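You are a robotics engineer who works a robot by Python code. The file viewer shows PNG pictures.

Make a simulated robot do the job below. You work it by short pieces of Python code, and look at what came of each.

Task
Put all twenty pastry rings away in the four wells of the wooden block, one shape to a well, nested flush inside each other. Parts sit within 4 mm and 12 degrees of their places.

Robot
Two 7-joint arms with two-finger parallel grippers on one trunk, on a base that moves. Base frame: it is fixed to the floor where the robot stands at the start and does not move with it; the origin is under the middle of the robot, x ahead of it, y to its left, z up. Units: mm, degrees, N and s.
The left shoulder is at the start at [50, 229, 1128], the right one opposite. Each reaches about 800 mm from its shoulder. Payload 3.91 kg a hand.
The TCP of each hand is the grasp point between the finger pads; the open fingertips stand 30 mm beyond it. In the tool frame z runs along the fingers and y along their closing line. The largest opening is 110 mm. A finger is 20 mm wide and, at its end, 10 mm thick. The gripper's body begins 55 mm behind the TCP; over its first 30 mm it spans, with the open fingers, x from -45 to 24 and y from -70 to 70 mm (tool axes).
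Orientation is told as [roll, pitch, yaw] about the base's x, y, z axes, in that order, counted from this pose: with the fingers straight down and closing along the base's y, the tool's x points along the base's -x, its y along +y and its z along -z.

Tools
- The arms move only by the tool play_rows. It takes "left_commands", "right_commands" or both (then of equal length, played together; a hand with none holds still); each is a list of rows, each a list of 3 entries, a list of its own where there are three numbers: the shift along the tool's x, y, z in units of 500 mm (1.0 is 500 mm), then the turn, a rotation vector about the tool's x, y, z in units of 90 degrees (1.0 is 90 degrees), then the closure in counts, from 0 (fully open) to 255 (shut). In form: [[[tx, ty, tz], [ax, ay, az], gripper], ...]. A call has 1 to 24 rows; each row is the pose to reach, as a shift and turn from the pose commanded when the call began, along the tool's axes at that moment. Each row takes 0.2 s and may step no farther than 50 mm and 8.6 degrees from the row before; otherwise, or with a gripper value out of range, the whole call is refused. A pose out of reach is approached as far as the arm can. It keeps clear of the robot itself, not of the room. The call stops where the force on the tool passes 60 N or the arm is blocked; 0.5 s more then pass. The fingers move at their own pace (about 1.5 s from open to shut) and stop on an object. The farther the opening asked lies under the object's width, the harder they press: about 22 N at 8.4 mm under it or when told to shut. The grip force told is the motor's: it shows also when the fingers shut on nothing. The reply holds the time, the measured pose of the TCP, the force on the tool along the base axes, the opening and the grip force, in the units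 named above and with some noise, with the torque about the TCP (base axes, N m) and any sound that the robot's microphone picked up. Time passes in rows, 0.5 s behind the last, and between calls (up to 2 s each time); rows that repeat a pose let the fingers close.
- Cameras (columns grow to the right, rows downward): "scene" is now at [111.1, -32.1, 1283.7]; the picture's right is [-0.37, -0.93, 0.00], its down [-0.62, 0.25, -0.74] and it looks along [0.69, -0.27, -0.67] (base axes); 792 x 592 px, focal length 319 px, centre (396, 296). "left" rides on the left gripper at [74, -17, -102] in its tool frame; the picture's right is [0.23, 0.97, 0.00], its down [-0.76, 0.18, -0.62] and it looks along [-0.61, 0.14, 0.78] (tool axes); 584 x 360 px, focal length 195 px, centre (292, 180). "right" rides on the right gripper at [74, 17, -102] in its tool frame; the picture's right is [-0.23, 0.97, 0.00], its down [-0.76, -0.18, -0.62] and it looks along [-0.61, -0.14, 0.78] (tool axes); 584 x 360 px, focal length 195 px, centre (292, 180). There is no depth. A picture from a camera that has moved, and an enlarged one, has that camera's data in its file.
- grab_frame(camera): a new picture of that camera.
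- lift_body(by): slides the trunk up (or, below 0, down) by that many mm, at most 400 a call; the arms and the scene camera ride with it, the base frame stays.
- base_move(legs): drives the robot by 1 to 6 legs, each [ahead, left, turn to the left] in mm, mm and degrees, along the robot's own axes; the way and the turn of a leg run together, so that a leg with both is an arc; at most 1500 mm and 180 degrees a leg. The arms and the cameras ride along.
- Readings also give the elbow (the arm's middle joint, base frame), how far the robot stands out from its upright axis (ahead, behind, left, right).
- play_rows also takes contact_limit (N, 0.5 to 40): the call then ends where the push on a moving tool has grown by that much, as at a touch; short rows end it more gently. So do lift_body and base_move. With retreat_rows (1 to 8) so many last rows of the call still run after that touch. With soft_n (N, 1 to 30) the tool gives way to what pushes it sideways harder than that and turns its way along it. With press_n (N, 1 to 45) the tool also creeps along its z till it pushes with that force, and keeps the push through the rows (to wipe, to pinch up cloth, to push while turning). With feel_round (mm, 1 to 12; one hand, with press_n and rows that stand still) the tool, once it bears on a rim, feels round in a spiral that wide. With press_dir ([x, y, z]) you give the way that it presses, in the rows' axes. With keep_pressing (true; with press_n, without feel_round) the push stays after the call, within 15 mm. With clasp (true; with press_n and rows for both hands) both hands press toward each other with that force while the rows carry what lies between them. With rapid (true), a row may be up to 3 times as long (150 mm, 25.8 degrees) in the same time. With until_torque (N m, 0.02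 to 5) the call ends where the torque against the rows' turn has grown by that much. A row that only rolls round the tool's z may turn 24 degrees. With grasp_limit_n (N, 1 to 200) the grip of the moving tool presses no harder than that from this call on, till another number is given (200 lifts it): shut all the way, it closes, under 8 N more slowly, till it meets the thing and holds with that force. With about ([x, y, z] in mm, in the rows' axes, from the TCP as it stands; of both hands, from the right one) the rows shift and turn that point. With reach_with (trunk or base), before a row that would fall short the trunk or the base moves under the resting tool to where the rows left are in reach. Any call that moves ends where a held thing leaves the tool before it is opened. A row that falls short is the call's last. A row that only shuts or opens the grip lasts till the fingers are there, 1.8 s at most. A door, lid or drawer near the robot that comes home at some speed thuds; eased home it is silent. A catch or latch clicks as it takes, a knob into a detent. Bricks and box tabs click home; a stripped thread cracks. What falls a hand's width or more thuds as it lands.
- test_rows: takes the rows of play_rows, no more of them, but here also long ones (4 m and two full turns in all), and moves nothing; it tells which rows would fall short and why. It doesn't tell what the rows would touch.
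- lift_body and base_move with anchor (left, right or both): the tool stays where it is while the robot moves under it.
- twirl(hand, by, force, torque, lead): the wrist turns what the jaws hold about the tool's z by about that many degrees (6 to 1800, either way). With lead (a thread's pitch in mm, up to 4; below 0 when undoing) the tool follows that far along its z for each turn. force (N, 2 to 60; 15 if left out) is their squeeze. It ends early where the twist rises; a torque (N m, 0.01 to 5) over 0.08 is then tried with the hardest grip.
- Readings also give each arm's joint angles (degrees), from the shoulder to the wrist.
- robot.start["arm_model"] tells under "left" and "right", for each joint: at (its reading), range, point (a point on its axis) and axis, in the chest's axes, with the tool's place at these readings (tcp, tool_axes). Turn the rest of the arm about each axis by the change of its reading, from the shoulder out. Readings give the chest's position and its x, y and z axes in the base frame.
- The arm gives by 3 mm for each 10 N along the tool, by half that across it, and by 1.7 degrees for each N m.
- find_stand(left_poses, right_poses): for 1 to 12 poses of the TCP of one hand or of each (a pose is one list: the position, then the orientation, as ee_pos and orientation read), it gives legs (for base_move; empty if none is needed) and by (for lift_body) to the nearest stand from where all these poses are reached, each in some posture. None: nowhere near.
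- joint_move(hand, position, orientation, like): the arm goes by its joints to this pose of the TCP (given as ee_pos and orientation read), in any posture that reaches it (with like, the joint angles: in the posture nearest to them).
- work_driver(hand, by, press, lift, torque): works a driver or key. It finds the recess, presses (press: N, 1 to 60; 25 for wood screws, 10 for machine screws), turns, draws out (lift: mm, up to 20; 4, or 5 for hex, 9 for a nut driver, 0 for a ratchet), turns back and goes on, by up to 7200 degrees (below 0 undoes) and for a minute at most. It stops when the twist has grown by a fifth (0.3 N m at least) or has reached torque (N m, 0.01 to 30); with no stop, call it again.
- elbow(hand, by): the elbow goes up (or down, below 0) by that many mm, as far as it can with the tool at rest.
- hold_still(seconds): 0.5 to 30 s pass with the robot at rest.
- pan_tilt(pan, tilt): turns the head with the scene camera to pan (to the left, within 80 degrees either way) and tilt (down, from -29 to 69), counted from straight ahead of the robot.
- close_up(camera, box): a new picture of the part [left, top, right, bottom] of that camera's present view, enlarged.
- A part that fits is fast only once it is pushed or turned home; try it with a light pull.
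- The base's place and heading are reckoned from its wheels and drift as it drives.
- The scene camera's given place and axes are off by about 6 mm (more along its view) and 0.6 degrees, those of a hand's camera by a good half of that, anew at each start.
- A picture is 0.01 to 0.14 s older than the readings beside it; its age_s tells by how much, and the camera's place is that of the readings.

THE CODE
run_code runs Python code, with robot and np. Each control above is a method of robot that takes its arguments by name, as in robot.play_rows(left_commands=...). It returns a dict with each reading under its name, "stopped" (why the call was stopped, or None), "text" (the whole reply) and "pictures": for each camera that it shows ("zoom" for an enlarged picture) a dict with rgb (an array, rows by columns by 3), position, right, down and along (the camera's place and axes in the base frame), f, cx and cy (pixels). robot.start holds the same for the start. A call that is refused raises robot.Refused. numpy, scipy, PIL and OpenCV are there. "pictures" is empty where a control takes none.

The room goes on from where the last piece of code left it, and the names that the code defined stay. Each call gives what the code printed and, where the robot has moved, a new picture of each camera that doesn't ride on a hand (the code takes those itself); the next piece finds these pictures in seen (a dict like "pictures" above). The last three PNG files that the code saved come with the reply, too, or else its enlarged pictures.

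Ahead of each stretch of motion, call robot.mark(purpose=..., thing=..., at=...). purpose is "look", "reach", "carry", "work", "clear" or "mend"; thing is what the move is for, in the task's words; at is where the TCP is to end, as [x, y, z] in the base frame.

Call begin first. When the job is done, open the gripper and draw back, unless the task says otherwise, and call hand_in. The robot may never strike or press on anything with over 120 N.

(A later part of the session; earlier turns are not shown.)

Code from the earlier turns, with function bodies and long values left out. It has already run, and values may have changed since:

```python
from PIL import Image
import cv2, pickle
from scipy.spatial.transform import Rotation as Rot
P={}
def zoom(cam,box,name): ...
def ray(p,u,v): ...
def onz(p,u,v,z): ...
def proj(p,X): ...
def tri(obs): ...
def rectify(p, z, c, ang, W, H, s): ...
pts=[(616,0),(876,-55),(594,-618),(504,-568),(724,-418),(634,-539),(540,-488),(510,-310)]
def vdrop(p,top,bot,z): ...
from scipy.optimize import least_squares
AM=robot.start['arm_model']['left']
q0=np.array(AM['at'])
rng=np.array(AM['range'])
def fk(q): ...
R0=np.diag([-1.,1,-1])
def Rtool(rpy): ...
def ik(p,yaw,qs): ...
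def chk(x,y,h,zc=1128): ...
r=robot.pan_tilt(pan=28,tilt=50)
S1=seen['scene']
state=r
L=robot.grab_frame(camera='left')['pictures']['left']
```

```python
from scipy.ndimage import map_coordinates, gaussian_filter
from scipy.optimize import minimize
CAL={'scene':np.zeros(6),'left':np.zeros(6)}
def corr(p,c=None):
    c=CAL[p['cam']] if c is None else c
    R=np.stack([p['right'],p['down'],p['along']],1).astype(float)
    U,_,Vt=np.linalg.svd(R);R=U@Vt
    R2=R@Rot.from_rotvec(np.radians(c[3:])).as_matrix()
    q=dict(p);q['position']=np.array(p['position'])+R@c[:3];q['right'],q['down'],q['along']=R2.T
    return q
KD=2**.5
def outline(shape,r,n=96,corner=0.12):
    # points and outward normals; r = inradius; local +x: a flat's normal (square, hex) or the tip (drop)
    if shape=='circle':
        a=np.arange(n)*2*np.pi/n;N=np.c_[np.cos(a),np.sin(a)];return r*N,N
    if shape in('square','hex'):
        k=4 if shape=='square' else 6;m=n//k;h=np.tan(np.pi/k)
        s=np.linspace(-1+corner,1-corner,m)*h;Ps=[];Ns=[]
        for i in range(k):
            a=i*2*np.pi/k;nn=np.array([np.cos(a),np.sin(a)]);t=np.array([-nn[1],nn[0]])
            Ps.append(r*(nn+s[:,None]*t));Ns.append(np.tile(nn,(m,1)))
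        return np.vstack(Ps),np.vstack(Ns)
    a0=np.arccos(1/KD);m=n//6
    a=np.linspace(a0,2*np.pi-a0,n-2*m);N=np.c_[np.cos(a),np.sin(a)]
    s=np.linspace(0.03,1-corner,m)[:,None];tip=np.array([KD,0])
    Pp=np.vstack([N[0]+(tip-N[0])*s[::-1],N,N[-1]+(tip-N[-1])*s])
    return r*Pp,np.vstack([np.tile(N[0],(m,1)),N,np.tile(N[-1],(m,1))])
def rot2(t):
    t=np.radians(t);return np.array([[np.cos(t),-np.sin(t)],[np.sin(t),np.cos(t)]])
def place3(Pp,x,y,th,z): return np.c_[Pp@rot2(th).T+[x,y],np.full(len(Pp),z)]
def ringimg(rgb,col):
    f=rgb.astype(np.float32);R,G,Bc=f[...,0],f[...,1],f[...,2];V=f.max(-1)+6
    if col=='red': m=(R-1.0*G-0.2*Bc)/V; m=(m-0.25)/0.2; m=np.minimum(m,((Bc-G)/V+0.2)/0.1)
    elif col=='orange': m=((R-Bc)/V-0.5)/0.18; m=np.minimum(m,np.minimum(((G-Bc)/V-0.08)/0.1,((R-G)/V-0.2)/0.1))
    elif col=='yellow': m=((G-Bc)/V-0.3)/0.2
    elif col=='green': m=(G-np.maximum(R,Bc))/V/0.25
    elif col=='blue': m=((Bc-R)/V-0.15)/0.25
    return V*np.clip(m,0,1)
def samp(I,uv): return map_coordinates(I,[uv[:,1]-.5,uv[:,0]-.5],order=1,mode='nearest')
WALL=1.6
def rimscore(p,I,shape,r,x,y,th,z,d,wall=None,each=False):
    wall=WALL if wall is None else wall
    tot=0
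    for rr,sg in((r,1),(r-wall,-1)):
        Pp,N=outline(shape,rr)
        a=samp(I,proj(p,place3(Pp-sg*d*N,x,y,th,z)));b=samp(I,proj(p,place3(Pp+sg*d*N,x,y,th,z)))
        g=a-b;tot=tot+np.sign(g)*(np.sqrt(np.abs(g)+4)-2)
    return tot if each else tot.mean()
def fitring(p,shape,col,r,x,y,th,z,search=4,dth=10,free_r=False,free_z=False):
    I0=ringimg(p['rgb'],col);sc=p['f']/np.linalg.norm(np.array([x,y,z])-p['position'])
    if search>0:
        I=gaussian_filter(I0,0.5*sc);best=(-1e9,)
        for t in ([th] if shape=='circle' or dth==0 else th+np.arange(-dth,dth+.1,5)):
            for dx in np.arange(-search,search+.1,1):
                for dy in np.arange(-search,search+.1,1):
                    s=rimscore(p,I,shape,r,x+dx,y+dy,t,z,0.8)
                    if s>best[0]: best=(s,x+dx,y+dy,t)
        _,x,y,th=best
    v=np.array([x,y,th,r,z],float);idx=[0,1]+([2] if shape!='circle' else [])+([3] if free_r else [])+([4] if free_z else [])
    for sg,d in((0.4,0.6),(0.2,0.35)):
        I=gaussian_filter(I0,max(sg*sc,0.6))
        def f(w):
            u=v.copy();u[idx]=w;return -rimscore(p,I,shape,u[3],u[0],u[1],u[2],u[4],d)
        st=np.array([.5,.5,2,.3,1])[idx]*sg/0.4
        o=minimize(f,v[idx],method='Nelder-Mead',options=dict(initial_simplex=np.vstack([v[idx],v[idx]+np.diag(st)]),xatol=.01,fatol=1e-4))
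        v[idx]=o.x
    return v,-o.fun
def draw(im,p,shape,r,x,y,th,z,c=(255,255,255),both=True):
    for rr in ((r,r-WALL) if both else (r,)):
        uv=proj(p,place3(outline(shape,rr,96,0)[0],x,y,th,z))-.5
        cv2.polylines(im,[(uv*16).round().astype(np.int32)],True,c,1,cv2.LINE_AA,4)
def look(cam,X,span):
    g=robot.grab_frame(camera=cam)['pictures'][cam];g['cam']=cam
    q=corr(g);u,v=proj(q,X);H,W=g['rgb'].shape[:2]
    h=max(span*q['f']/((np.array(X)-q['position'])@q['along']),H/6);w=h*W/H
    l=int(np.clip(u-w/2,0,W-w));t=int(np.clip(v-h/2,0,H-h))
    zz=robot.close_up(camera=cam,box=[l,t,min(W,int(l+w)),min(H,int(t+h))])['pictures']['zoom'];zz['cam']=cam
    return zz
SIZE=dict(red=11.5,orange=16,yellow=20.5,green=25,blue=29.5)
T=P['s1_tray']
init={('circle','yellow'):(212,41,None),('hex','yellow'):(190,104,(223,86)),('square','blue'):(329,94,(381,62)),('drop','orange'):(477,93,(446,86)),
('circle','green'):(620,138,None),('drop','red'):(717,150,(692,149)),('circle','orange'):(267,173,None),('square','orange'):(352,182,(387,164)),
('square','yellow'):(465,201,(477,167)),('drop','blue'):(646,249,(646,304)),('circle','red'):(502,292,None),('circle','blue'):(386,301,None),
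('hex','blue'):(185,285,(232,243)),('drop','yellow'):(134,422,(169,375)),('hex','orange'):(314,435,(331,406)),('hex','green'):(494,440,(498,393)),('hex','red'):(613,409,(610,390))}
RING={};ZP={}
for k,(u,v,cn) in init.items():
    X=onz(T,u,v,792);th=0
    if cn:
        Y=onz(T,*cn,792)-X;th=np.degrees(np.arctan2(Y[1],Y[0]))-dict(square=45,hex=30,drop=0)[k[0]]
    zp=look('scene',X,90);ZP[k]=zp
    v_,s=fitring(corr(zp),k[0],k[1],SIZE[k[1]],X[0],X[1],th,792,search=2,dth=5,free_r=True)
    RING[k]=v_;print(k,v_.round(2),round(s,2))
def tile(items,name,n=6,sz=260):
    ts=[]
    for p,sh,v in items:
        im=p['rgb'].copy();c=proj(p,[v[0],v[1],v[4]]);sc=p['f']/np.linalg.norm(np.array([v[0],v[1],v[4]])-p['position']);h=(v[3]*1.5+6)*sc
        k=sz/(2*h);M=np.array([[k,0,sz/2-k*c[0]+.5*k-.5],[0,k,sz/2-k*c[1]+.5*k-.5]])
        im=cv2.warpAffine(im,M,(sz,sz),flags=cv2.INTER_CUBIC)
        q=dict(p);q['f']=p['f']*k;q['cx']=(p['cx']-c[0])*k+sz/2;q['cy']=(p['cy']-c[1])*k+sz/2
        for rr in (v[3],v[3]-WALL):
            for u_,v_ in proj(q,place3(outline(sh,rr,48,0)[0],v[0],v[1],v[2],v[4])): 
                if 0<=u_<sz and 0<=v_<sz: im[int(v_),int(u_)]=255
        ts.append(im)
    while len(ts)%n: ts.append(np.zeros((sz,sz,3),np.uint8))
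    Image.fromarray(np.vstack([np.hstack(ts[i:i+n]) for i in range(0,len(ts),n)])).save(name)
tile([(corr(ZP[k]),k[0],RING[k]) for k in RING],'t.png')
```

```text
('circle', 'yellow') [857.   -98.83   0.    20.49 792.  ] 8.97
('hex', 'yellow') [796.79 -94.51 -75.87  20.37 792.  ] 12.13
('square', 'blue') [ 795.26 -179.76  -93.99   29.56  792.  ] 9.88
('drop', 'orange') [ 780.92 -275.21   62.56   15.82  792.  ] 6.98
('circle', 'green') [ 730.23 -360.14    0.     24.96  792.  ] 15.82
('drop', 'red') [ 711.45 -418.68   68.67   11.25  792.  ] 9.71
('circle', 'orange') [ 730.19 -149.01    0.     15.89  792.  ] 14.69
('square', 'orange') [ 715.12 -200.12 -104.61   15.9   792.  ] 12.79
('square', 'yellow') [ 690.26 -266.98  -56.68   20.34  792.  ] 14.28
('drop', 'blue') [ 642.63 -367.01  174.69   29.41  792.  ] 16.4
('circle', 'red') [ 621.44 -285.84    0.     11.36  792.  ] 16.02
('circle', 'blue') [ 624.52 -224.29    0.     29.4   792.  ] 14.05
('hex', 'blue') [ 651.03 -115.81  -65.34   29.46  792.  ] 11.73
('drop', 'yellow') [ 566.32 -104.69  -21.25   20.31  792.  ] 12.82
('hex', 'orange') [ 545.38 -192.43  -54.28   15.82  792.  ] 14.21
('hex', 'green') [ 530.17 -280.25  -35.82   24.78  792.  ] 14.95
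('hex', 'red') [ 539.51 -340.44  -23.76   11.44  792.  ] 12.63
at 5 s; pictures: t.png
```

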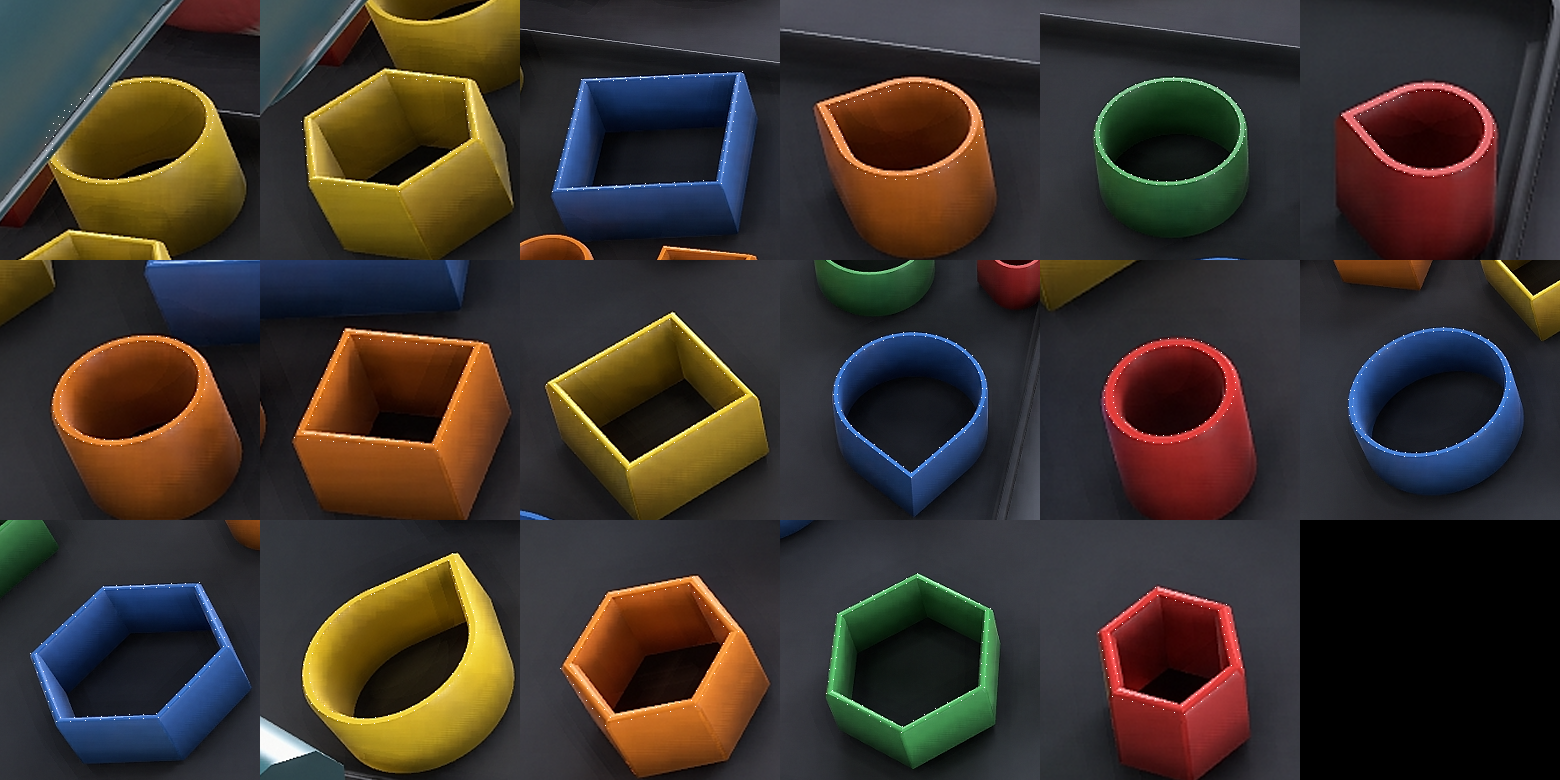

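```python
def wellscore(p,I,shape,r,x,y,th,z,d):
    Pp,N=outline(shape,r)
    a=samp(I,proj(p,place3(Pp+d*N,x,y,th,z)));b=samp(I,proj(p,place3(Pp-d*N,x,y,th,z)));c=samp(I,proj(p,place3(Pp,x,y,th,z)))
    g=(a-b)+2*np.maximum(0,c-np.maximum(a,b))
    return (np.sign(g)*(np.sqrt(np.abs(g)+4)-2)).mean()
def fitwell(p,shape,r,x,y,th,z,search=3,free_r=False):
    I0=p['rgb'].astype(np.float32).mean(-1);sc=p['f']/np.linalg.norm(np.array([x,y,z])-p['position'])
    if search>0:
        I=gaussian_filter(I0,0.5*sc)
        _,x,y=max((wellscore(p,I,shape,r,x+dx,y+dy,th,z,0.9),x+dx,y+dy) for dx in np.arange(-search,search+.1,1) for dy in np.arange(-search,search+.1,1))
    v=np.array([x,y,th,r,z],float);idx=[0,1]+([2] if shape!='circle' else [])+([3] if free_r else [])
    for sg,d in((0.4,0.7),(0.18,0.45)):
        I=gaussian_filter(I0,max(sg*sc,0.5))
        def f(w):
            u=v.copy();u[idx]=w;return -wellscore(p,I,shape,u[3],u[0],u[1],u[2],u[4],max(d,1.2/sc))
        st=np.array([.5,.5,1.5,.3,1])[idx]*sg/0.4
        o=minimize(f,v[idx],method='Nelder-Mead',options=dict(initial_simplex=np.vstack([v[idx],v[idx]+np.diag(st)]),xatol=.01,fatol=1e-4))
        v[idx]=o.x
    return v,-o.fun
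Bk=P['s1_block'];Bk['cam']='scene'
cs=np.array([onz(Bk,u,v,792) for u,v in [(266,20),(663,127),(609,543),(131,383)]]);print(cs.round(1),[np.linalg.norm(cs[i]-cs[i-1]).round(1) for i in range(4)])
WELL={}
for sh,(u,v,th) in dict(circle=(336,126,0),square=(544,184,-28),hex=(277,311,2),drop=(508,387,-28)).items():
    X=onz(Bk,u,v,792);w,s=fitwell(corr(Bk),sh,32.5,X[0],X[1],th if sh!='hex' else -58,792,search=5,free_r=True);WELL[sh]=w;print(sh,w.round(2),round(s,2))
items=[(corr(Bk),sh,WELL[sh]) for sh in WELL]
OBS=[]   # (key, picture, uv of the centre, view id)
def addobs(key,p,v,view):
    OBS.append(dict(key=key,pic={k:p[k] for k in p if k!='rgb'},uv=proj(corr(p),[v[0],v[1],v[4]]),view=view,r=v[3],z=v[4],th=v[2]))
for k in RING: addobs(k,ZP[k],RING[k],'S1')
for k in WELL: addobs(('well',k),Bk,WELL[k],'S1')
for k in [('hex','red'),('hex','green'),('drop','blue'),('circle','red'),('circle','blue'),('circle','green'),('drop','red'),('square','yellow'),('drop','orange'),('square','blue'),('square','orange'),('hex','yellow')]:
    v=RING[k];zp=look('left',[v[0],v[1],792],100)
    w,s=fitring(corr(zp),k[0],k[1],v[3],v[0],v[1],v[2],792,search=12,dth=0)
    print(k,(w-v).round(2),round(s,1));items.append((corr(zp),k[0],w));addobs(k,zp,w,'L1')
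for sh,v in WELL.items():
    zp=look('left',[v[0],v[1],792],100)
    w,s=fitwell(corr(zp),sh,v[3],v[0],v[1],v[2],792,search=12)
    print(sh,(w-v).round(2),round(s,1));items.append((corr(zp),sh,w));addobs(('well',sh),zp,w,'L1')
tile(items,'t.png')
```

```text
[[ 692.3 -521.7  792. ]
 [ 606.8 -674.6  792. ]
 [ 431.7 -577.9  792. ]
 [ 516.4 -425.8  792. ]] [np.float64(200.3), np.float64(175.2), np.float64(199.9), np.float64(174.1)]
circle [ 627.01 -535.94    0.     32.72  792.  ] 6.78
square [ 584.42 -612.57  -28.98   32.63  792.  ] 6.58
hex [ 538.89 -487.55  -58.78   32.5   792.  ] 6.4
drop [ 496.36 -564.23  -28.56   32.55  792.  ] 6.56
('hex', 'red') [-1.29 -2.52 -0.89  0.    0.  ] 12.8
('hex', 'green') [-1.68 -2.27 -0.21  0.    0.  ] 13.2
('drop', 'blue') [-3.12 -2.52 -1.1   0.    0.  ] 13.4
('circle', 'red') [-2.73 -2.54  0.    0.    0.  ] 14.6
('circle', 'blue') [-2.61 -2.77  0.    0.    0.  ] 12.2
('circle', 'green') [-4.41 -2.82  0.    0.    0.  ] 12.8
('drop', 'red') [-3.68 -2.44  1.5   0.    0.  ] 15.5
('square', 'yellow') [-3.48 -3.07 -0.66  0.    0.  ] 14.4
('drop', 'orange') [-4.29 -2.99 -0.17  0.    0.  ] 13.7
('square', 'blue') [-5.74 -4.61 -0.32  0.    0.  ] 9.3
('square', 'orange') [-4.26 -4.52 -0.98  0.    0.  ] 8.5
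('hex', 'yellow') [-5.6  -5.55 -1.48  0.    0.  ] 7.6
circle [-3.06 -2.2   0.    0.    0.  ] 6.4
square [-2.74 -2.32  0.19  0.    0.  ] 7.4
hex [-2.26 -2.42  0.07  0.    0.  ] 7.0
drop [-1.99 -2.6  -0.05  0.    0.  ] 7.3
at 5 s; pictures: t.png
```

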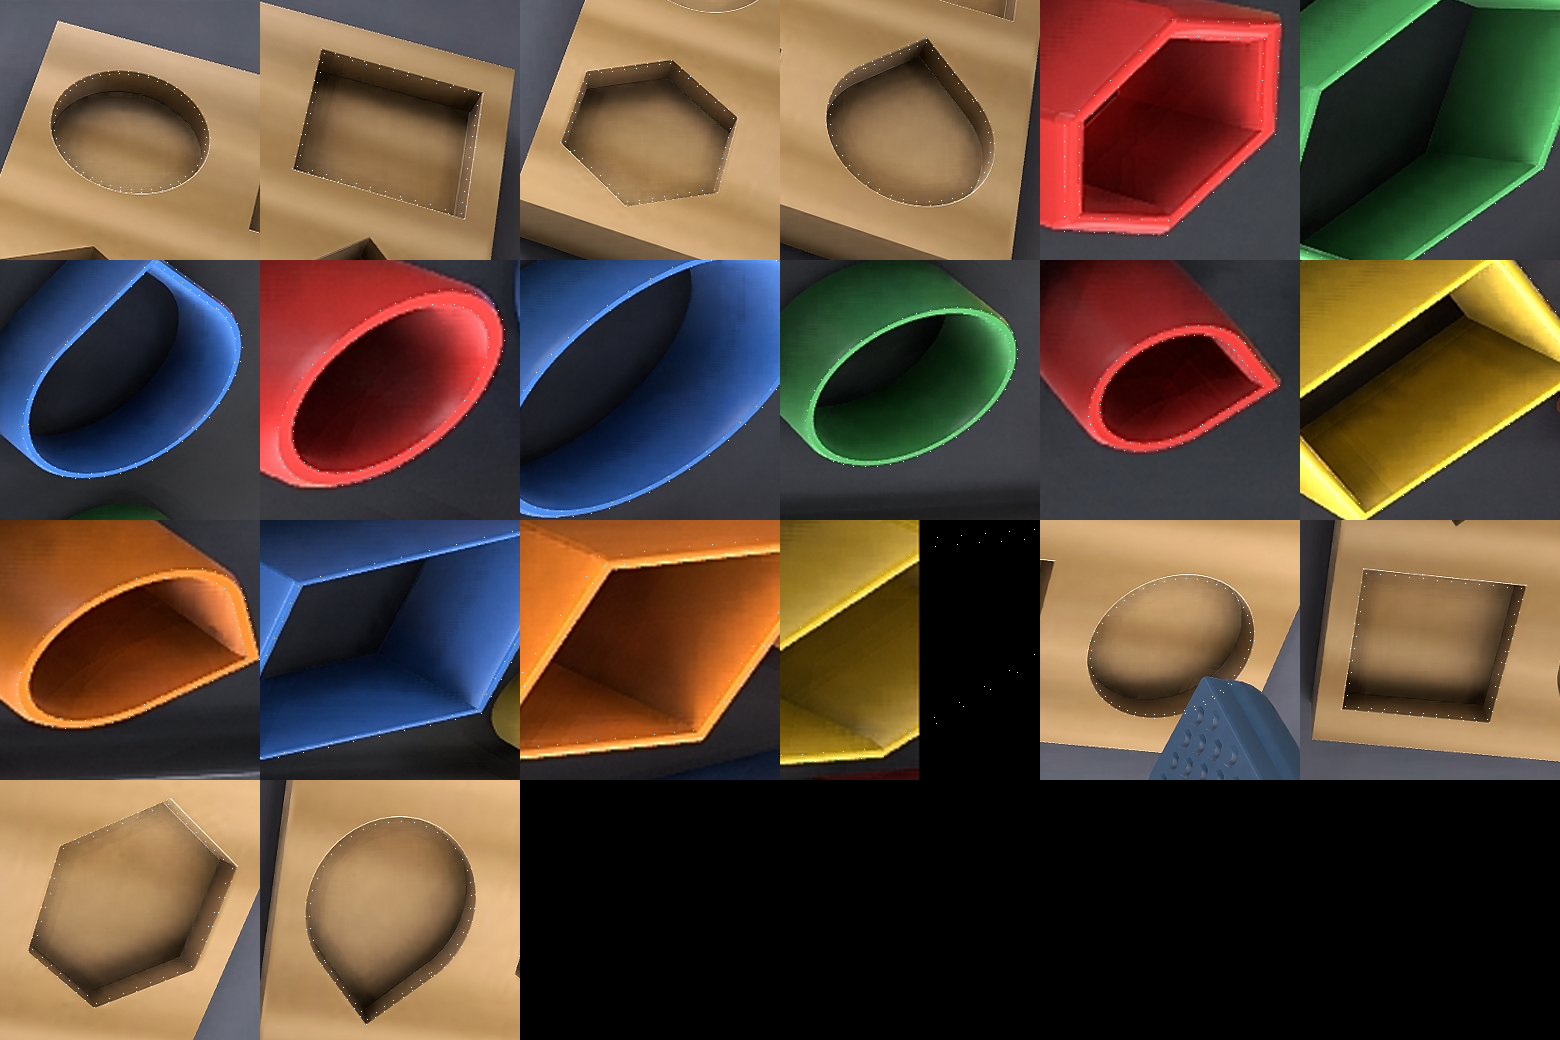

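```python
WALL=1.8
ee=np.array(state['left_ee_pos']);Rt=Rtool(state['left_orientation'])
ims=[]
for sg in(-1,1):
    zp=look('left',ee+Rt@[0,sg*57,20],45);im=zp['rgb'].copy()
    for y in (54.9,64.9):
        c=[ee+Rt@[x,sg*y,z_] for x,z_ in[(-10,-10),(-10,30),(10,30),(10,-10)]]
        cv2.polylines(im,[((proj(zp,c)-.5)*16).astype(np.int32)],False,(255,0,0),1,cv2.LINE_AA,4)
    ims.append(im);P['fing%d'%sg]=zp
Image.fromarray(np.hstack(ims)).save('f.png')
print(Rt.T@(L['position']-ee),Rt.T@L['along'],Rt.T@L['right'])
def BA(verbose=True,zr0=792,zr_sd=10,extra=None):
    keys=sorted({o['key'] for o in OBS});views=sorted({o['view'] for o in OBS})
    ki={k:i for i,k in enumerate(keys)};vi={k:i for i,k in enumerate(views)}
    X0=np.zeros((len(keys),2))
    for o in OBS: X0[ki[o['key']]]=onz(corr(o['pic']),*o['uv'],o['z'])[:2]
    x0=np.r_[CAL['scene'],CAL['left'],ZR,ZB,X0.ravel(),np.zeros(6*len(views))]
    def un(x): return x[:6],x[6:12],x[12],x[13],x[14:14+2*len(keys)].reshape(-1,2),x[14+2*len(keys):].reshape(-1,6)
    def f(x,parts=False):
        cs,cl,zr,zb,X,V=un(x);res=[]
        cache={}
        for o in OBS:
            if o['view'] not in cache: cache[o['view']]=corr(o['pic'],(cs if o['pic']['cam']=='scene' else cl)+V[vi[o['view']]])
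            q=dict(cache[o['view']]);q.update(f=o['pic']['f'],cx=o['pic']['cx'],cy=o['pic']['cy'])
            zz=zb if o['key'][0]=='well' else zr
            res.append(onz(q,*o['uv'],zz)[:2]-X[ki[o['key']]])
        res=np.array(res)
        if parts: return res
        return np.r_[res.ravel()/0.25,cs/[3.5,3.5,6,.4,.4,.4],cl/[2,2,3.5,.25,.25,.25],(V/[.5,.5,.5,.1,.1,.1]).ravel(),(zr-zr0)/zr_sd,(extra(cl) if extra else [])]
    s=least_squares(f,x0,loss='soft_l1',f_scale=2)
    cs,cl,zr,zb,X,V=un(s.x);res=f(s.x,True);sd=np.sqrt(np.diag(np.linalg.pinv(s.jac.T@s.jac)))
    if verbose:
        print('scene',cs.round(2),'sd',sd[:6].round(2));print('left',cl.round(2),'sd',sd[6:12].round(2));print('z rim',zr.round(2),'block',zb.round(2),sd[12:14].round(2),'rms',res.std().round(3),'max',np.abs(res).max().round(2))
    return dict(cs=cs,cl=cl,zr=zr,zb=zb,X={k:X[ki[k]] for k in keys},V={k:V[vi[k]] for k in views},res=res)
ZR=ZB=792
OBS=[o for o in OBS if not(o['view']=='L1' and o['key'] in[('hex','yellow'),('square','orange'),('square','blue')])]
ba=BA()
```

```text
[  73.6073658   -18.71672245 -101.3       ] [-0.60646704  0.14297476  0.7822    ] [2.29819312e-01 9.73209609e-01 3.00000000e-04]
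scene [ 0.41 -1.72  0.34 -0.43  0.2  -0.09] sd [2.94 2.36 3.99 0.21 0.26 0.22]
left [ 0.02 -0.52 -0.29 -0.05 -0.07 -0.11] sd [1.88 1.86 3.02 0.17 0.19 0.21]
z rim 790.11 block 789.71 [6.17 6.19] rms 0.088 max 0.34
at 5 s; pictures: f.png
```

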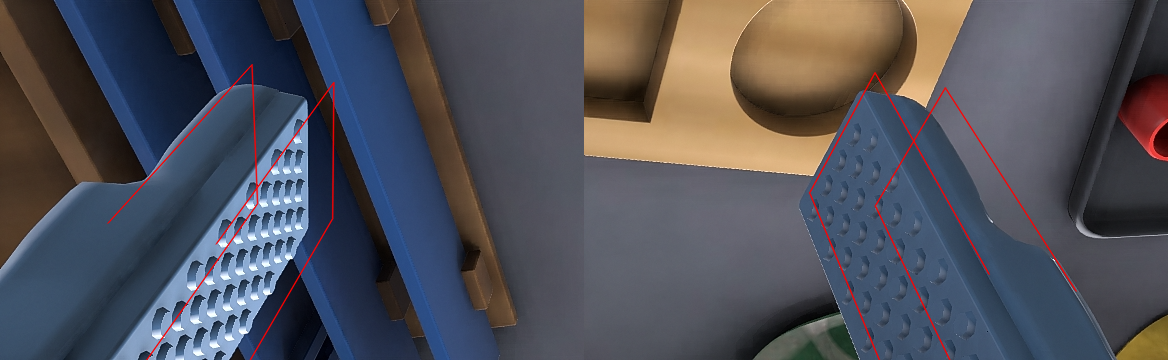

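```python
al=np.array([-0.6072,0.1428,0.7816]);al/=np.linalg.norm(al);ri=np.array([0.1428,0.6072,0]);ri/=np.linalg.norm(ri)
MR=np.stack([ri,np.cross(al,ri),al],1);MP=np.array([73.9,-17.35,-102.])
def toolpic(p):
    q=dict(p);q['position']=MP.copy();q['right'],q['down'],q['along']=MR.T;return q
def tcp_from_cam(p):
    R=np.stack([p['right'],p['down'],p['along']],1);U,_,Vt=np.linalg.svd(R);R=U@Vt@MR.T
    return p['position']-R@MP,R
def rpy(R): return Rot.from_matrix(R@R0).as_euler('xyz',degrees=True)
for p in (P['l_block'],L):
    a,R=tcp_from_cam(p);print(a.round(1),rpy(R).round(2))
FO=[(-1,1,307,98),(-1,-1,308,228),(1,1,279,92),(1,-1,215,205)]
def fres(cl,w,zt=30,g=54.9):
    out=[]
    for sg,sx,u,v in FO:
        q=corr(toolpic(P['fing%d'%sg]),cl);out+=list((proj(q,[sx*w,sg*g,zt])-[u,v])/7)
    return np.array(out)
s=least_squares(lambda x:np.r_[fres(x[:6],x[6])/0.3,x[:6]/[2,2,3.5,.25,.25,.25]],np.r_[np.zeros(6),9]);print(s.x.round(2),fres(s.x[:6],s.x[6]).round(2),'in tool axes',(MR@s.x[:3]).round(2))
# hidden rings from the start picture
T0=P['s_tray'];T0['cam']='scene'
old={}
for k,(u,v,cn) in {('square','red'):(130,146,(147,137)),('square','green'):(130,270,(116,243)),('drop','green'):(100,400,(154,409)),('hex','blue'):(283,311,(300,276)),('drop','yellow'):(299,407,(304,372)),('circle','yellow'):(190,141,None),('hex','yellow'):(200,186,(219,171)),('hex','green'):(599,365,(583,335)),('circle','green'):(576,155,None)}.items():
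    X=onz(T0,u,v,792);th=0
    if cn:
        Y=onz(T0,*cn,792)-X;th=np.degrees(np.arctan2(Y[1],Y[0]))-dict(square=45,hex=30,drop=0)[k[0]]
    old[k],s_=fitring(corr(T0),k[0],k[1],SIZE[k[1]],X[0],X[1],th,792,search=3,dth=5)
    print(k,old[k].round(1),round(s_,1),(RING[k]-old[k]).round(1) if k in RING else '')
tile([(corr(T0),k[0],old[k]) for k in old],'t.png')
```

```text
[ 410.3  -62.9 1053. ] [ 0.06  0.1  -0.12]
[ 444.4 -612.7 1052.7] [-3.000e-02  5.000e-02 -3.585e+01]
[ 0.89 -2.59  3.11  0.08  0.06 -0.07  9.44] [ 0.03  0.01  0.01  0.   -0.15 -0.12  0.14  0.05] in tool axes [0.29 0.84 4.05]
('square', 'red') [ 867.   -55.2 -102.9   11.5  792. ] 5.8 
('square', 'green') [721.9 -31.2 -37.2  25.  792. ] 5.5 
('drop', 'green') [ 614.3    4.6 -123.6   25.   792. ] 11.6 
('hex', 'blue') [ 651.1 -114.1  -62.9   29.5  792. ] 4.9 [-0.1 -1.7 -2.5 -0.   0. ]
('drop', 'yellow') [ 564.5 -103.4  -19.    20.5  792. ] 4.6 [ 1.9 -1.3 -2.2 -0.2  0. ]
('circle', 'yellow') [855.2 -96.9   0.   20.5 792. ] 2.4 [ 1.8 -1.9  0.  -0.   0. ]
('hex', 'yellow') [796.5 -92.5 -75.3  20.5 792. ] 4.8 [ 0.2 -2.  -0.6 -0.1  0. ]
('hex', 'green') [ 531.9 -280.1  -34.    25.   792. ] 8.7 [-1.7 -0.1 -1.8 -0.2  0. ]
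('circle', 'green') [ 732.5 -357.4    0.    25.   792. ] 1.8 [-2.3 -2.8  0.  -0.   0. ]
at 5 s; pictures: t.png
```

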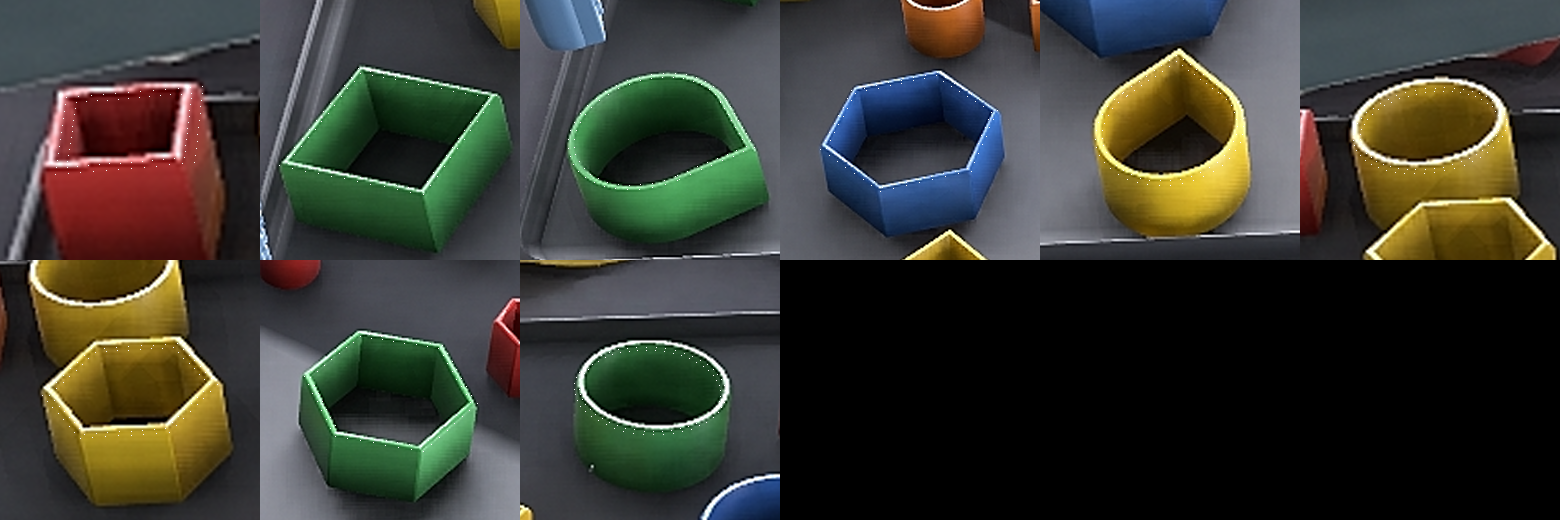

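```python
def ringimg(rgb,col,white=True):
    f=rgb.astype(np.float32);R,G,Bc=f[...,0],f[...,1],f[...,2];V=f.max(-1)+6
    if col=='red': m=(R-1.0*G-0.2*Bc)/V; m=(m-0.15)/0.2; m=np.minimum(m,((Bc-G)/V+0.2)/0.1)
    elif col=='orange': m=((R-Bc)/V-0.5)/0.18; m=np.minimum(m,np.minimum(((G-Bc)/V-0.08)/0.1,((R-G)/V-0.2)/0.1))
    elif col=='yellow': m=((G-Bc)/V-0.3)/0.2
    elif col=='green': m=(G-np.maximum(R,Bc))/V/0.25
    elif col=='blue': m=((Bc-R)/V-0.15)/0.25
    m=np.clip(m,0,1)
    if white:
        near=cv2.dilate(cv2.blur(m,(3,3)),np.ones((9,9),np.uint8))
        m=np.maximum(m,near*np.clip((f.min(-1)-120)/40,0,1))
    return V*m
EX=lambda cl: fres(cl,9.45)/0.5
def adopt(ba):
    global ZR,ZB
    CAL['scene']=ba['cs'];CAL['left']=ba['cl'];ZR=ba['zr'];ZB=ba['zb']
    for k,x in ba['X'].items():
        if k[0]=='well': WELL[k[1]][:2]=x;WELL[k[1]][4]=ZB
        elif k in RING: RING[k][:2]=x;RING[k][4]=ZR
before={k:v.copy() for k,v in RING.items()}
ba=BA(extra=EX);adopt(ba)
sh_=np.mean([RING[k][:2]-before[k][:2] for k in [('hex','blue'),('hex','yellow'),('drop','yellow')]],0);print(sh_)
for k in [('square','red'),('square','green'),('drop','green')]:
    RING[k]=old[k].copy();RING[k][:2]+=sh_+[0,-2];RING[k][4]=ZR
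COLS=['red','orange','yellow','green','blue']
for k in RING: RING[k][3]=SIZE[k[1]]-0.15
def clearance(k,psi,others,m=5):
    v=RING[k];best=1e9
    for o in others:
        w=RING[o];Q=place3(outline(o[0],w[3],96,0)[0],w[0],w[1],w[2],0)[:,:2]
        q=(Q-v[:2])@rot2(psi)
        dx=np.maximum(np.abs(q[:,0])-10,0);dy=np.maximum(np.abs(np.abs(q[:,1])-(v[3]+m+5))-5,0)
        best=min(best,np.hypot(dx,dy).min())
    return best
wrap=lambda a,p=360:(a+p/2)%p-p/2
left=list(RING)
for sh in ['hex','circle','drop','square']:
    for c in COLS:
        k=(sh,c);left.remove(k);v=RING[k]
        if sh=='hex': ps=[wrap(v[2]+30+60*i+20,180)-20 for i in range(3)]
        elif sh=='square': ps=[wrap(v[2]+90*i+20,180)-20 for i in range(2)]
        elif sh=='circle': ps=[-80,-50,-20,10,40,70]
        else: ps=[wrap(v[2]+d+20,180)-20 for d in(-25,0,25)]
        print(k,v.round(1),[(round(p),round(clearance(k,p,left))) for p in ps])
print(WELL)
```

```text
scene [ 0.24 -0.5   3.52 -0.49  0.14 -0.08] sd [2.9  1.97 3.33 0.2  0.24 0.18]
left [ 1.09 -2.8   2.95 -0.01 -0.01 -0.1 ] sd [0.55 0.48 0.61 0.16 0.17 0.15]
z rim 787.51 block 787.24 [5.16 5.2 ] rms 0.087 max 0.34
[-3.90272686 -2.76826953]
('hex', 'red') [ 537.6 -342.1  -23.8   11.4  787.5] [(6, 7), (66, 16), (-54, 16)]
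('hex', 'orange') [ 543.  -194.3  -54.3   15.8  787.5] [(-24, 31), (36, 24), (-84, 24)]
('hex', 'yellow') [791.2 -98.  -75.9  20.4 787.5] [(-46, 14), (14, 18), (-106, 2)]
('hex', 'green') [ 528.  -281.8  -35.8   24.8  787.5] [(-6, 52), (54, 42), (-66, 39)]
('hex', 'blue') [ 647.6 -118.4  -65.3   29.4  787.5] [(-35, 37), (25, 35), (-95, 13)]
('circle', 'red') [ 618.4 -287.6    0.    11.4  787.5] [(-80, 18), (-50, 9), (-20, 4), (10, 4), (40, 7), (70, 19)]
('circle', 'orange') [ 725.7 -151.8    0.    15.8  787.5] [(-80, 4), (-50, 6), (-20, 5), (10, 5), (40, 8), (70, 4)]
('circle', 'yellow') [ 850.2 -102.6    0.    20.4  787.5] [(-80, 15), (-50, 0), (-20, 0), (10, 0), (40, 11), (70, 25)]
('circle', 'green') [ 725.8 -361.8    0.    24.8  787.5] [(-80, 17), (-50, 14), (-20, 5), (10, 10), (40, 28), (70, 17)]
('circle', 'blue') [ 621.4 -226.3    0.    29.4  787.5] [(-80, 24), (-50, 31), (-20, 39), (10, 20), (40, 8), (70, 10)]
('drop', 'red') [ 707.6 -420.    68.7   11.4  787.5] [(44, 29), (69, 28), (-86, 30)]
('drop', 'orange') [ 775.9 -277.3   62.6   15.8  787.5] [(38, 36), (63, 30), (-92, 31)]
('drop', 'yellow') [ 563.7 -106.9  -21.2   20.4  787.5] [(-46, 47), (-21, 47), (4, 46)]
('drop', 'green') [ 6.104e+02 -2.000e-01 -1.236e+02  2.480e+01  7.875e+02] [(31, 45), (56, 43), (-99, 43)]
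('drop', 'blue') [ 639.4 -368.6  174.7   29.4  787.5] [(-30, 38), (-5, 39), (20, 53)]
('square', 'red') [ 863.1  -59.9 -102.9   11.4  787.5] [(-103, 88), (-13, 77)]
('square', 'orange') [ 710.9 -202.5 -104.6   15.8  787.5] [(-105, 16), (-15, 11)]
('square', 'yellow') [ 686.4 -269.1  -56.7   20.4  787.5] [(-57, 57), (33, 84)]
('square', 'green') [718.  -36.  -37.2  24.8 787.5] [(-37, 98), (53, 85)]
('square', 'blue') [ 789.8 -182.6  -94.    29.4  787.5] [(-94, 1000000000), (-4, 1000000000)]
{'circle': array([ 624.33128966, -537.19576728,    0.        ,   32.72139447,
        787.23521484]), 'square': array([ 582.15447878, -614.04896616,  -28.97654265,   32.62733357,
        787.23521484]), 'hex': array([ 536.80341484, -489.06661228,  -58.77898827,   32.50158823,
        787.23521484]), 'drop': array([ 494.56072721, -566.02691315,  -28.55908543,   32.55336535,
        787.23521484])}
at 5 s; pictures: none, as the robot has not moved
```

```python
LOG=[]
cnt=lambda w: float(np.clip(255*(1-w/110),0,255))
def sync(r):
    global state,POS,ROT,CAMPOSE
    state=r
    g=robot.grab_frame(camera='left')['pictures']['left'];a,Ra=tcp_from_cam(g);CAMPOSE=(a,Ra)
    b=np.array(r['left_ee_pos']);Rb_=Rtool(r['left_orientation'])
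    POS=(a+b)/2;ROT=Rot.from_matrix([Ra,Rb_]).mean().as_matrix()
    return g
def yaw_now(): return rpy(ROT)[2]
def rows_of(poses):
    out=[]
    for p,R,w in poses:
        out.append([list(map(float,ROT.T@(p-POS)/500)),list(map(float,Rot.from_matrix(ROT.T@R).as_rotvec(degrees=True)/90)),int(round(cnt(w)))])
    return out
def arc(p1,yaw1,w0,w1,up=0,h0=40,h1=40,down=0,vmax=46,acc=14,y0=None):
    p0=POS.copy();p1=np.array(p1,float);y0=yaw_now() if y0 is None else y0;e=np.array([0,0,1.])
    A=p0+up*e;D=p1+down*e;t=np.linspace(0,1,300)[:,None]
    Bz=(1-t)**3*A+3*(1-t)**2*t*(A+h0*e)+3*(1-t)*t**2*(D+h1*e)+t**3*D
    s=(3*t**2-2*t**3)[:,0];l=np.linspace(0,1,30)[:,None]
    pp=np.vstack([p0+l*(A-p0),Bz,D+l*(p1-D)]);fr=np.r_[np.zeros(30),s,np.ones(30)]
    ds=np.maximum(np.linalg.norm(np.diff(pp,axis=0),axis=1),np.abs(np.diff(fr)*(yaw1-y0))*50/8.6)+1e-6
    S=np.r_[0,np.cumsum(ds)];Lh=S[-1];m=(S[1:]+S[:-1])/2
    v=np.minimum(vmax,np.minimum(np.sqrt(2*acc*m+16),np.sqrt(2*acc*.75*(Lh-m)+4)))
    Tt=np.r_[0,np.cumsum(ds/v)];n=int(np.ceil(Tt[-1]));poses=[]
    tilt=Rot.from_matrix(ROT@Rtool([0,0,y0]).T).as_rotvec()
    for i in range(1,n+1):
        ti=Tt[-1]*i/n;f=np.interp(ti,Tt,fr);p=np.array([np.interp(ti,Tt,pp[:,j]) for j in range(3)])
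        poses.append((p,Rot.from_rotvec(tilt*(1-f)).as_matrix()@Rtool([0,0,y0+f*(yaw1-y0)]),w0 if f<0.02 else w1))
    return poses
def play(poses,test=True,**kw):
    rows=rows_of(poses)
    if test:
        t=robot.test_rows(left_commands=rows)['text']
        if 'short' in t and 'no row' not in t.lower() and 'none' not in t.lower(): raise RuntimeError(t)
    r=robot.play_rows(left_commands=rows,**kw);sync(r)
    tg,Rg,_=poses[-1]
    LOG.append((tg,Rg,r,CAMPOSE))
    print('t',r['time_s'],'stop',r['stopped'],'| ee-aim',(np.array(r['left_ee_pos'])-tg).round(1),wrap(np.array(r['left_orientation'])-rpy(Rg)).round(1),'cam-aim',(CAMPOSE[0]-tg).round(1),wrap(rpy(CAMPOSE[1])-rpy(Rg)).round(2),'F',r['left_wrist_force'],'open',r['left_opening'],r['left_finger_force'])
    return r
sync(state)
k=('hex','red');v=RING[k];psi=v[2]-30
tgt=np.array([v[0],v[1],ZR+60])
ps=arc(tgt,psi,110,34,h0=0,h1=60);ps=[(p,R,34) for p,R,w in ps]
print(len(ps),robot.test_rows(left_commands=rows_of(ps))['text'])
```

```text
12 every row is in reach
at 5 s; pictures: scene
```

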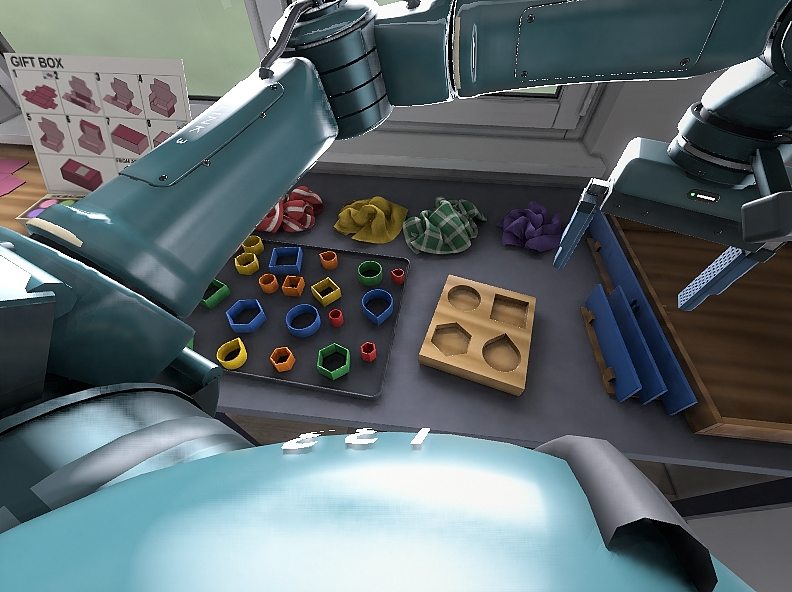

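```python
def play(poses,test=True,**kw):
    rows=rows_of(poses)
    if test:
        t=robot.test_rows(left_commands=rows)['text']
        if 'every row is in reach' not in t: raise RuntimeError(t)
    r=robot.play_rows(left_commands=rows,**kw);sync(r)
    tg,Rg,_=poses[-1]
    LOG.append((tg,Rg,{k:r[k] for k in r if k!='pictures'},CAMPOSE))
    print('t',r['time_s'],'stop',r['stopped'],'| ee-aim',(np.array(r['left_ee_pos'])-tg).round(1),wrap(np.array(r['left_orientation'])-rpy(Rg)).round(1),'cam-aim',(CAMPOSE[0]-tg).round(1),wrap(rpy(CAMPOSE[1])-rpy(Rg)).round(2),'F',r['left_wrist_force'],'open',r['left_opening'],r['left_finger_force'])
    return r
robot.mark(purpose='reach',thing='red hexagon pastry ring',at=[float(v[0]),float(v[1]),float(ZR+21)])
r=play(ps);print(r['text'])
g=robot.grab_frame(camera='left')['pictures']['left'];Image.fromarray(g['rgb']).resize((1168,720),Image.BICUBIC).save('l.png')
```

```text
t 7.6 stop None | ee-aim [ 3.9  0.1 -0.6] [-0.1  0.1  0.2] cam-aim [ 1.   0.2 -0.4] [-0.18  0.15  0.02] F [-0.2, -0.4, -0.3] open 34.6 0.1
time_s: 7.6
left_ee_pos: [541.5, -342.0, 846.9]
left_orientation: [-0.1, 0.1, -53.6]
left_wrist_force: [-0.2, -0.4, -0.3]
left_wrist_torque: [-0.03, 0.01, 0.01]
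left_opening: 34.6
left_finger_force: 0.1
left_joint angles: [76.1, 59.6, -94.8, 129.5, 73.9, -81.6, 53.7]
left_elbow: [610.6, -52.5, 1086.2]
right_ee_pos: [142.9, -858.5, 1085.3]
right_orientation: [0.1, 0.0, -35.8]
right_wrist_force: [-0.3, -0.1, -0.8]
right_wrist_torque: [0.0, 0.0, -0.01]
right_opening: 110.3
right_finger_force: 0.1
right_joint angles: [51.5, 92.2, -23.9, 114.0, -76.6, 114.5, -154.5]
right_elbow: [-122.1, -790.6, 1146.3]
left joints allow a turn about the tool's z of: [230.0, -120.0]
trunk travel left (down, up): [-348.0, 155.0]
robot x, y, heading: [148.6, -323.1, -35.6]
stands out: [379.0, 295.0, 546.0, 598.0]
chest position: [148.2, -319.9, 1128.8]
chest axes: [[0.8101, -0.5863, 0.0], [0.5863, 0.8101, 0.0], [0.0, 0.0, 1.0]]
head pan, tilt: [27.9, 50.1]
at 8 s; pictures: scene, l.png
```

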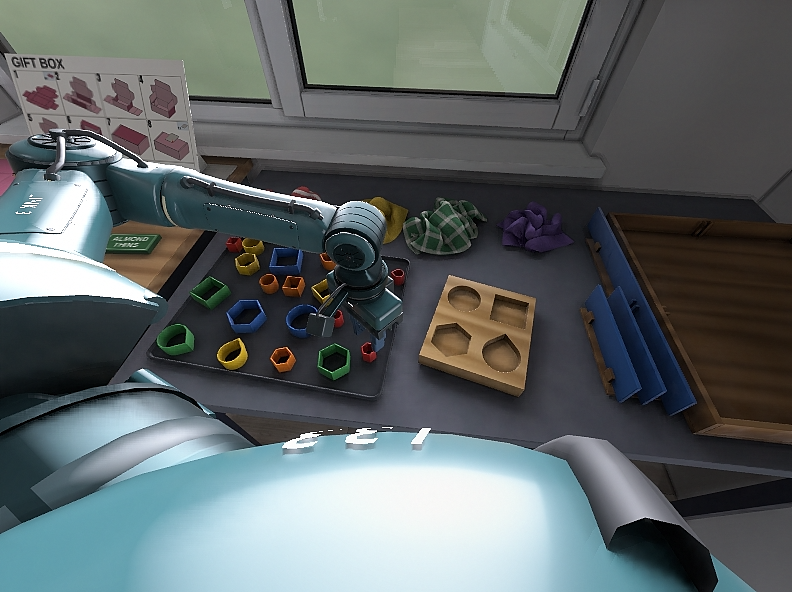

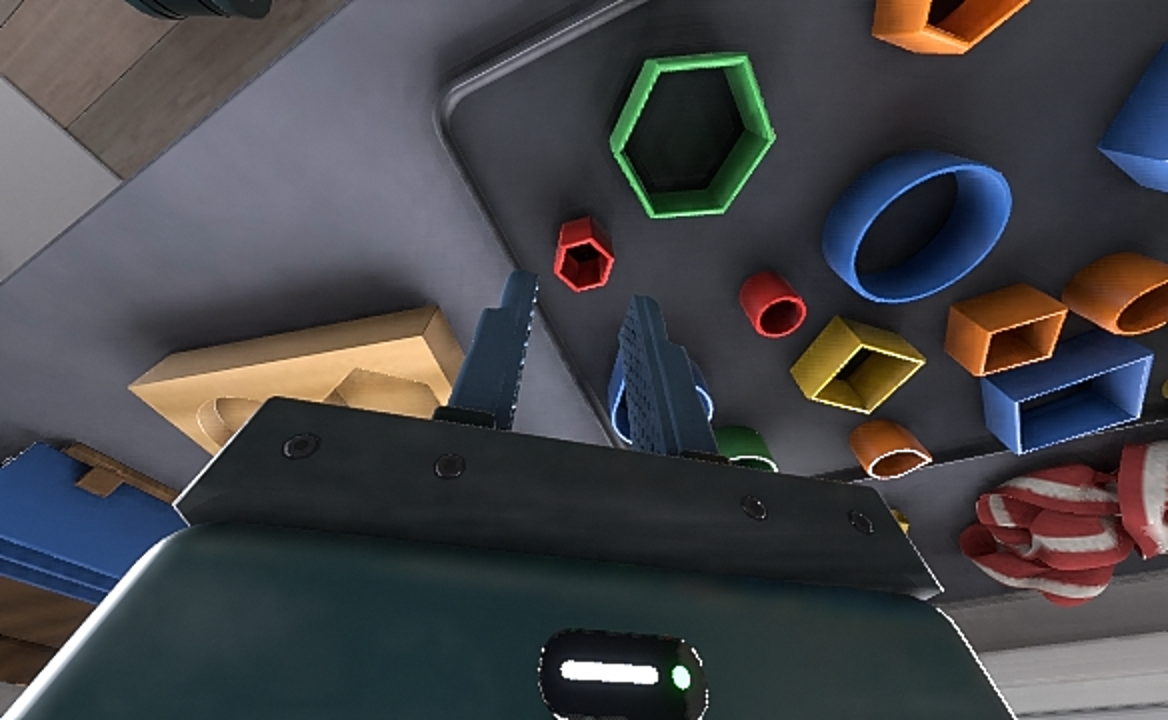

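```python
def look(cam,X,span,g=None):
    if g is None: g=robot.grab_frame(camera=cam)['pictures'][cam]
    g['cam']=cam
    q=corr(g);u,v=proj(q,X);H,W=g['rgb'].shape[:2]
    d=np.array(X)-q['position'];dep=d@q['along']
    h=min(H,max(span*q['f']/dep,H/6));w=h*W/H
    l=int(np.clip(u-w/2,0,W-w));t=int(np.clip(v-h/2,0,H-h))
    zz=robot.close_up(camera=cam,box=[l,t,min(W,int(l+w)),min(H,int(t+h))])['pictures']['zoom'];zz['cam']=cam
    return zz
def tile(items,name,n=6,sz=260):
    ts=[]
    for it in items:
        p=it[0];ms=[(it[1],it[2])] if len(it)==3 else it[1]
        uv=np.vstack([proj(p,place3(outline(sh,v[3]+4,48,0)[0],v[0],v[1],v[2],v[4])) for sh,v in ms])
        c=(uv.max(0)+uv.min(0))/2;h=(uv.max(0)-uv.min(0)).max()/2*1.1
        k=sz/(2*h);M=np.array([[k,0,sz/2-k*c[0]+.5*k-.5],[0,k,sz/2-k*c[1]+.5*k-.5]])
        im=cv2.warpAffine(p['rgb'],M,(sz,sz),flags=cv2.INTER_CUBIC)
        q=dict(p);q['f']=p['f']*k;q['cx']=(p['cx']-c[0])*k+sz/2;q['cy']=(p['cy']-c[1])*k+sz/2
        for sh,v in ms:
          for rr in ((v[3],v[3]-WALL) if v[3]<31 else (v[3],)):
            for u_,v_ in proj(q,place3(outline(sh,rr,48,0)[0],v[0],v[1],v[2],v[4])): 
                if 0<=u_<sz and 0<=v_<sz: im[int(v_),int(u_)]=255;im[int(v_),min(sz-1,int(u_)+1)]=0
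        ts.append(im)
    n=min(n,len(ts))
    while len(ts)%n: ts.append(np.zeros((sz,sz,3),np.uint8))
    Image.fromarray(np.vstack([np.hstack(ts[i:i+n]) for i in range(0,len(ts),n)])).save(name)
def measure(cam,keys,view,search=4,add=True):
    items=[];g=robot.grab_frame(camera=cam)['pictures'][cam];out={}
    for k in keys:
        well=k[0]=='well';v=WELL[k[1]] if well else RING[k]
        zp=look(cam,[v[0],v[1],v[4]],v[3]*3.4+14,g);q=corr(zp)
        if well: w,s=fitwell(q,k[1],v[3],v[0],v[1],v[2],v[4],search=search)
        else: w,s=fitring(q,k[0],k[1],v[3],v[0],v[1],v[2],v[4],search=search,dth=0)
        print(k,(w-v)[:3].round(2),round(s,1));items.append((q,k[1] if well else k[0],w));out[k]=w
        if add: addobs(k,zp,w,view)
    return items,out
it1,o1=measure('left',[('hex','red'),('hex','green'),('circle','red'),('circle','blue'),('square','yellow'),('square','orange'),('drop','orange'),('square','blue')],'L2',search=6)
it2,o2=measure('scene',[('square','red'),('square','green'),('drop','green'),('circle','yellow'),('hex','yellow'),('hex','blue'),('drop','yellow'),('hex','green'),('well','hex'),('well','square')],'S2')
tile(it1+it2,'t.png')
ba=BA(extra=EX);print({k:v.round(2) for k,v in ba['V'].items()})
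```

```text
('hex', 'red') [-0.47  2.67 -1.54] 17.5
('hex', 'green') [-0.27  2.37 -0.15] 15.4
('circle', 'red') [-0.86  2.18  0.  ] 18.5
('circle', 'blue') [-0.55  2.09  0.  ] 13.4
('square', 'yellow') [-1.15  1.92 -0.93] 15.6
('square', 'orange') [-1.42  0.43 -1.76] 11.1
('drop', 'orange') [-1.56  2.4   0.07] 15.1
('square', 'blue') [-2.77  1.07 -0.42] 10.5
('square', 'red') [-1.68  0.41 -3.33] 10.1
('square', 'green') [ 0.27 -0.61 -1.41] 12.7
('drop', 'green') [ 1.77  0.45 -0.78] 11.6
('circle', 'yellow') [ 0.97 -0.01  0.  ] 8.2
('hex', 'yellow') [ 1.19  0.12 -1.04] 11.3
('hex', 'blue') [ 0.51  0.12 -0.04] 11.3
('drop', 'yellow') [ 0.54 -0.06 -0.68] 12.8
('hex', 'green') [ 0.28 -0.14  0.04] 14.5
('well', 'hex') [ 0.36 -0.23  0.01] 6.1
('well', 'square') [ 0.33 -0.28  0.2 ] 6.7
scene [-1.54 -0.55  1.77 -0.56  0.12 -0.1 ] sd [1.52 1.65 1.29 0.17 0.16 0.13]
left [ 0.66 -2.58  3.03  0.08  0.14 -0.1 ] sd [0.43 0.39 0.6  0.12 0.13 0.12]
z rim 785.73 block 785.1 [0.99 1.19] rms 0.123 max 0.48
{'L1': array([ 0.01, -0.06, -0.08, -0.03, -0.03, -0.02]), 'L2': array([-0.02,  0.08,  0.06,  0.03,  0.04,  0.  ]), 'S1': array([ 0.05,  0.03, -0.06, -0.01,  0.01,  0.01]), 'S2': array([-0.08, -0.04,  0.07, -0.02, -0.  , -0.01])}
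at 8 s; pictures: t.png
```

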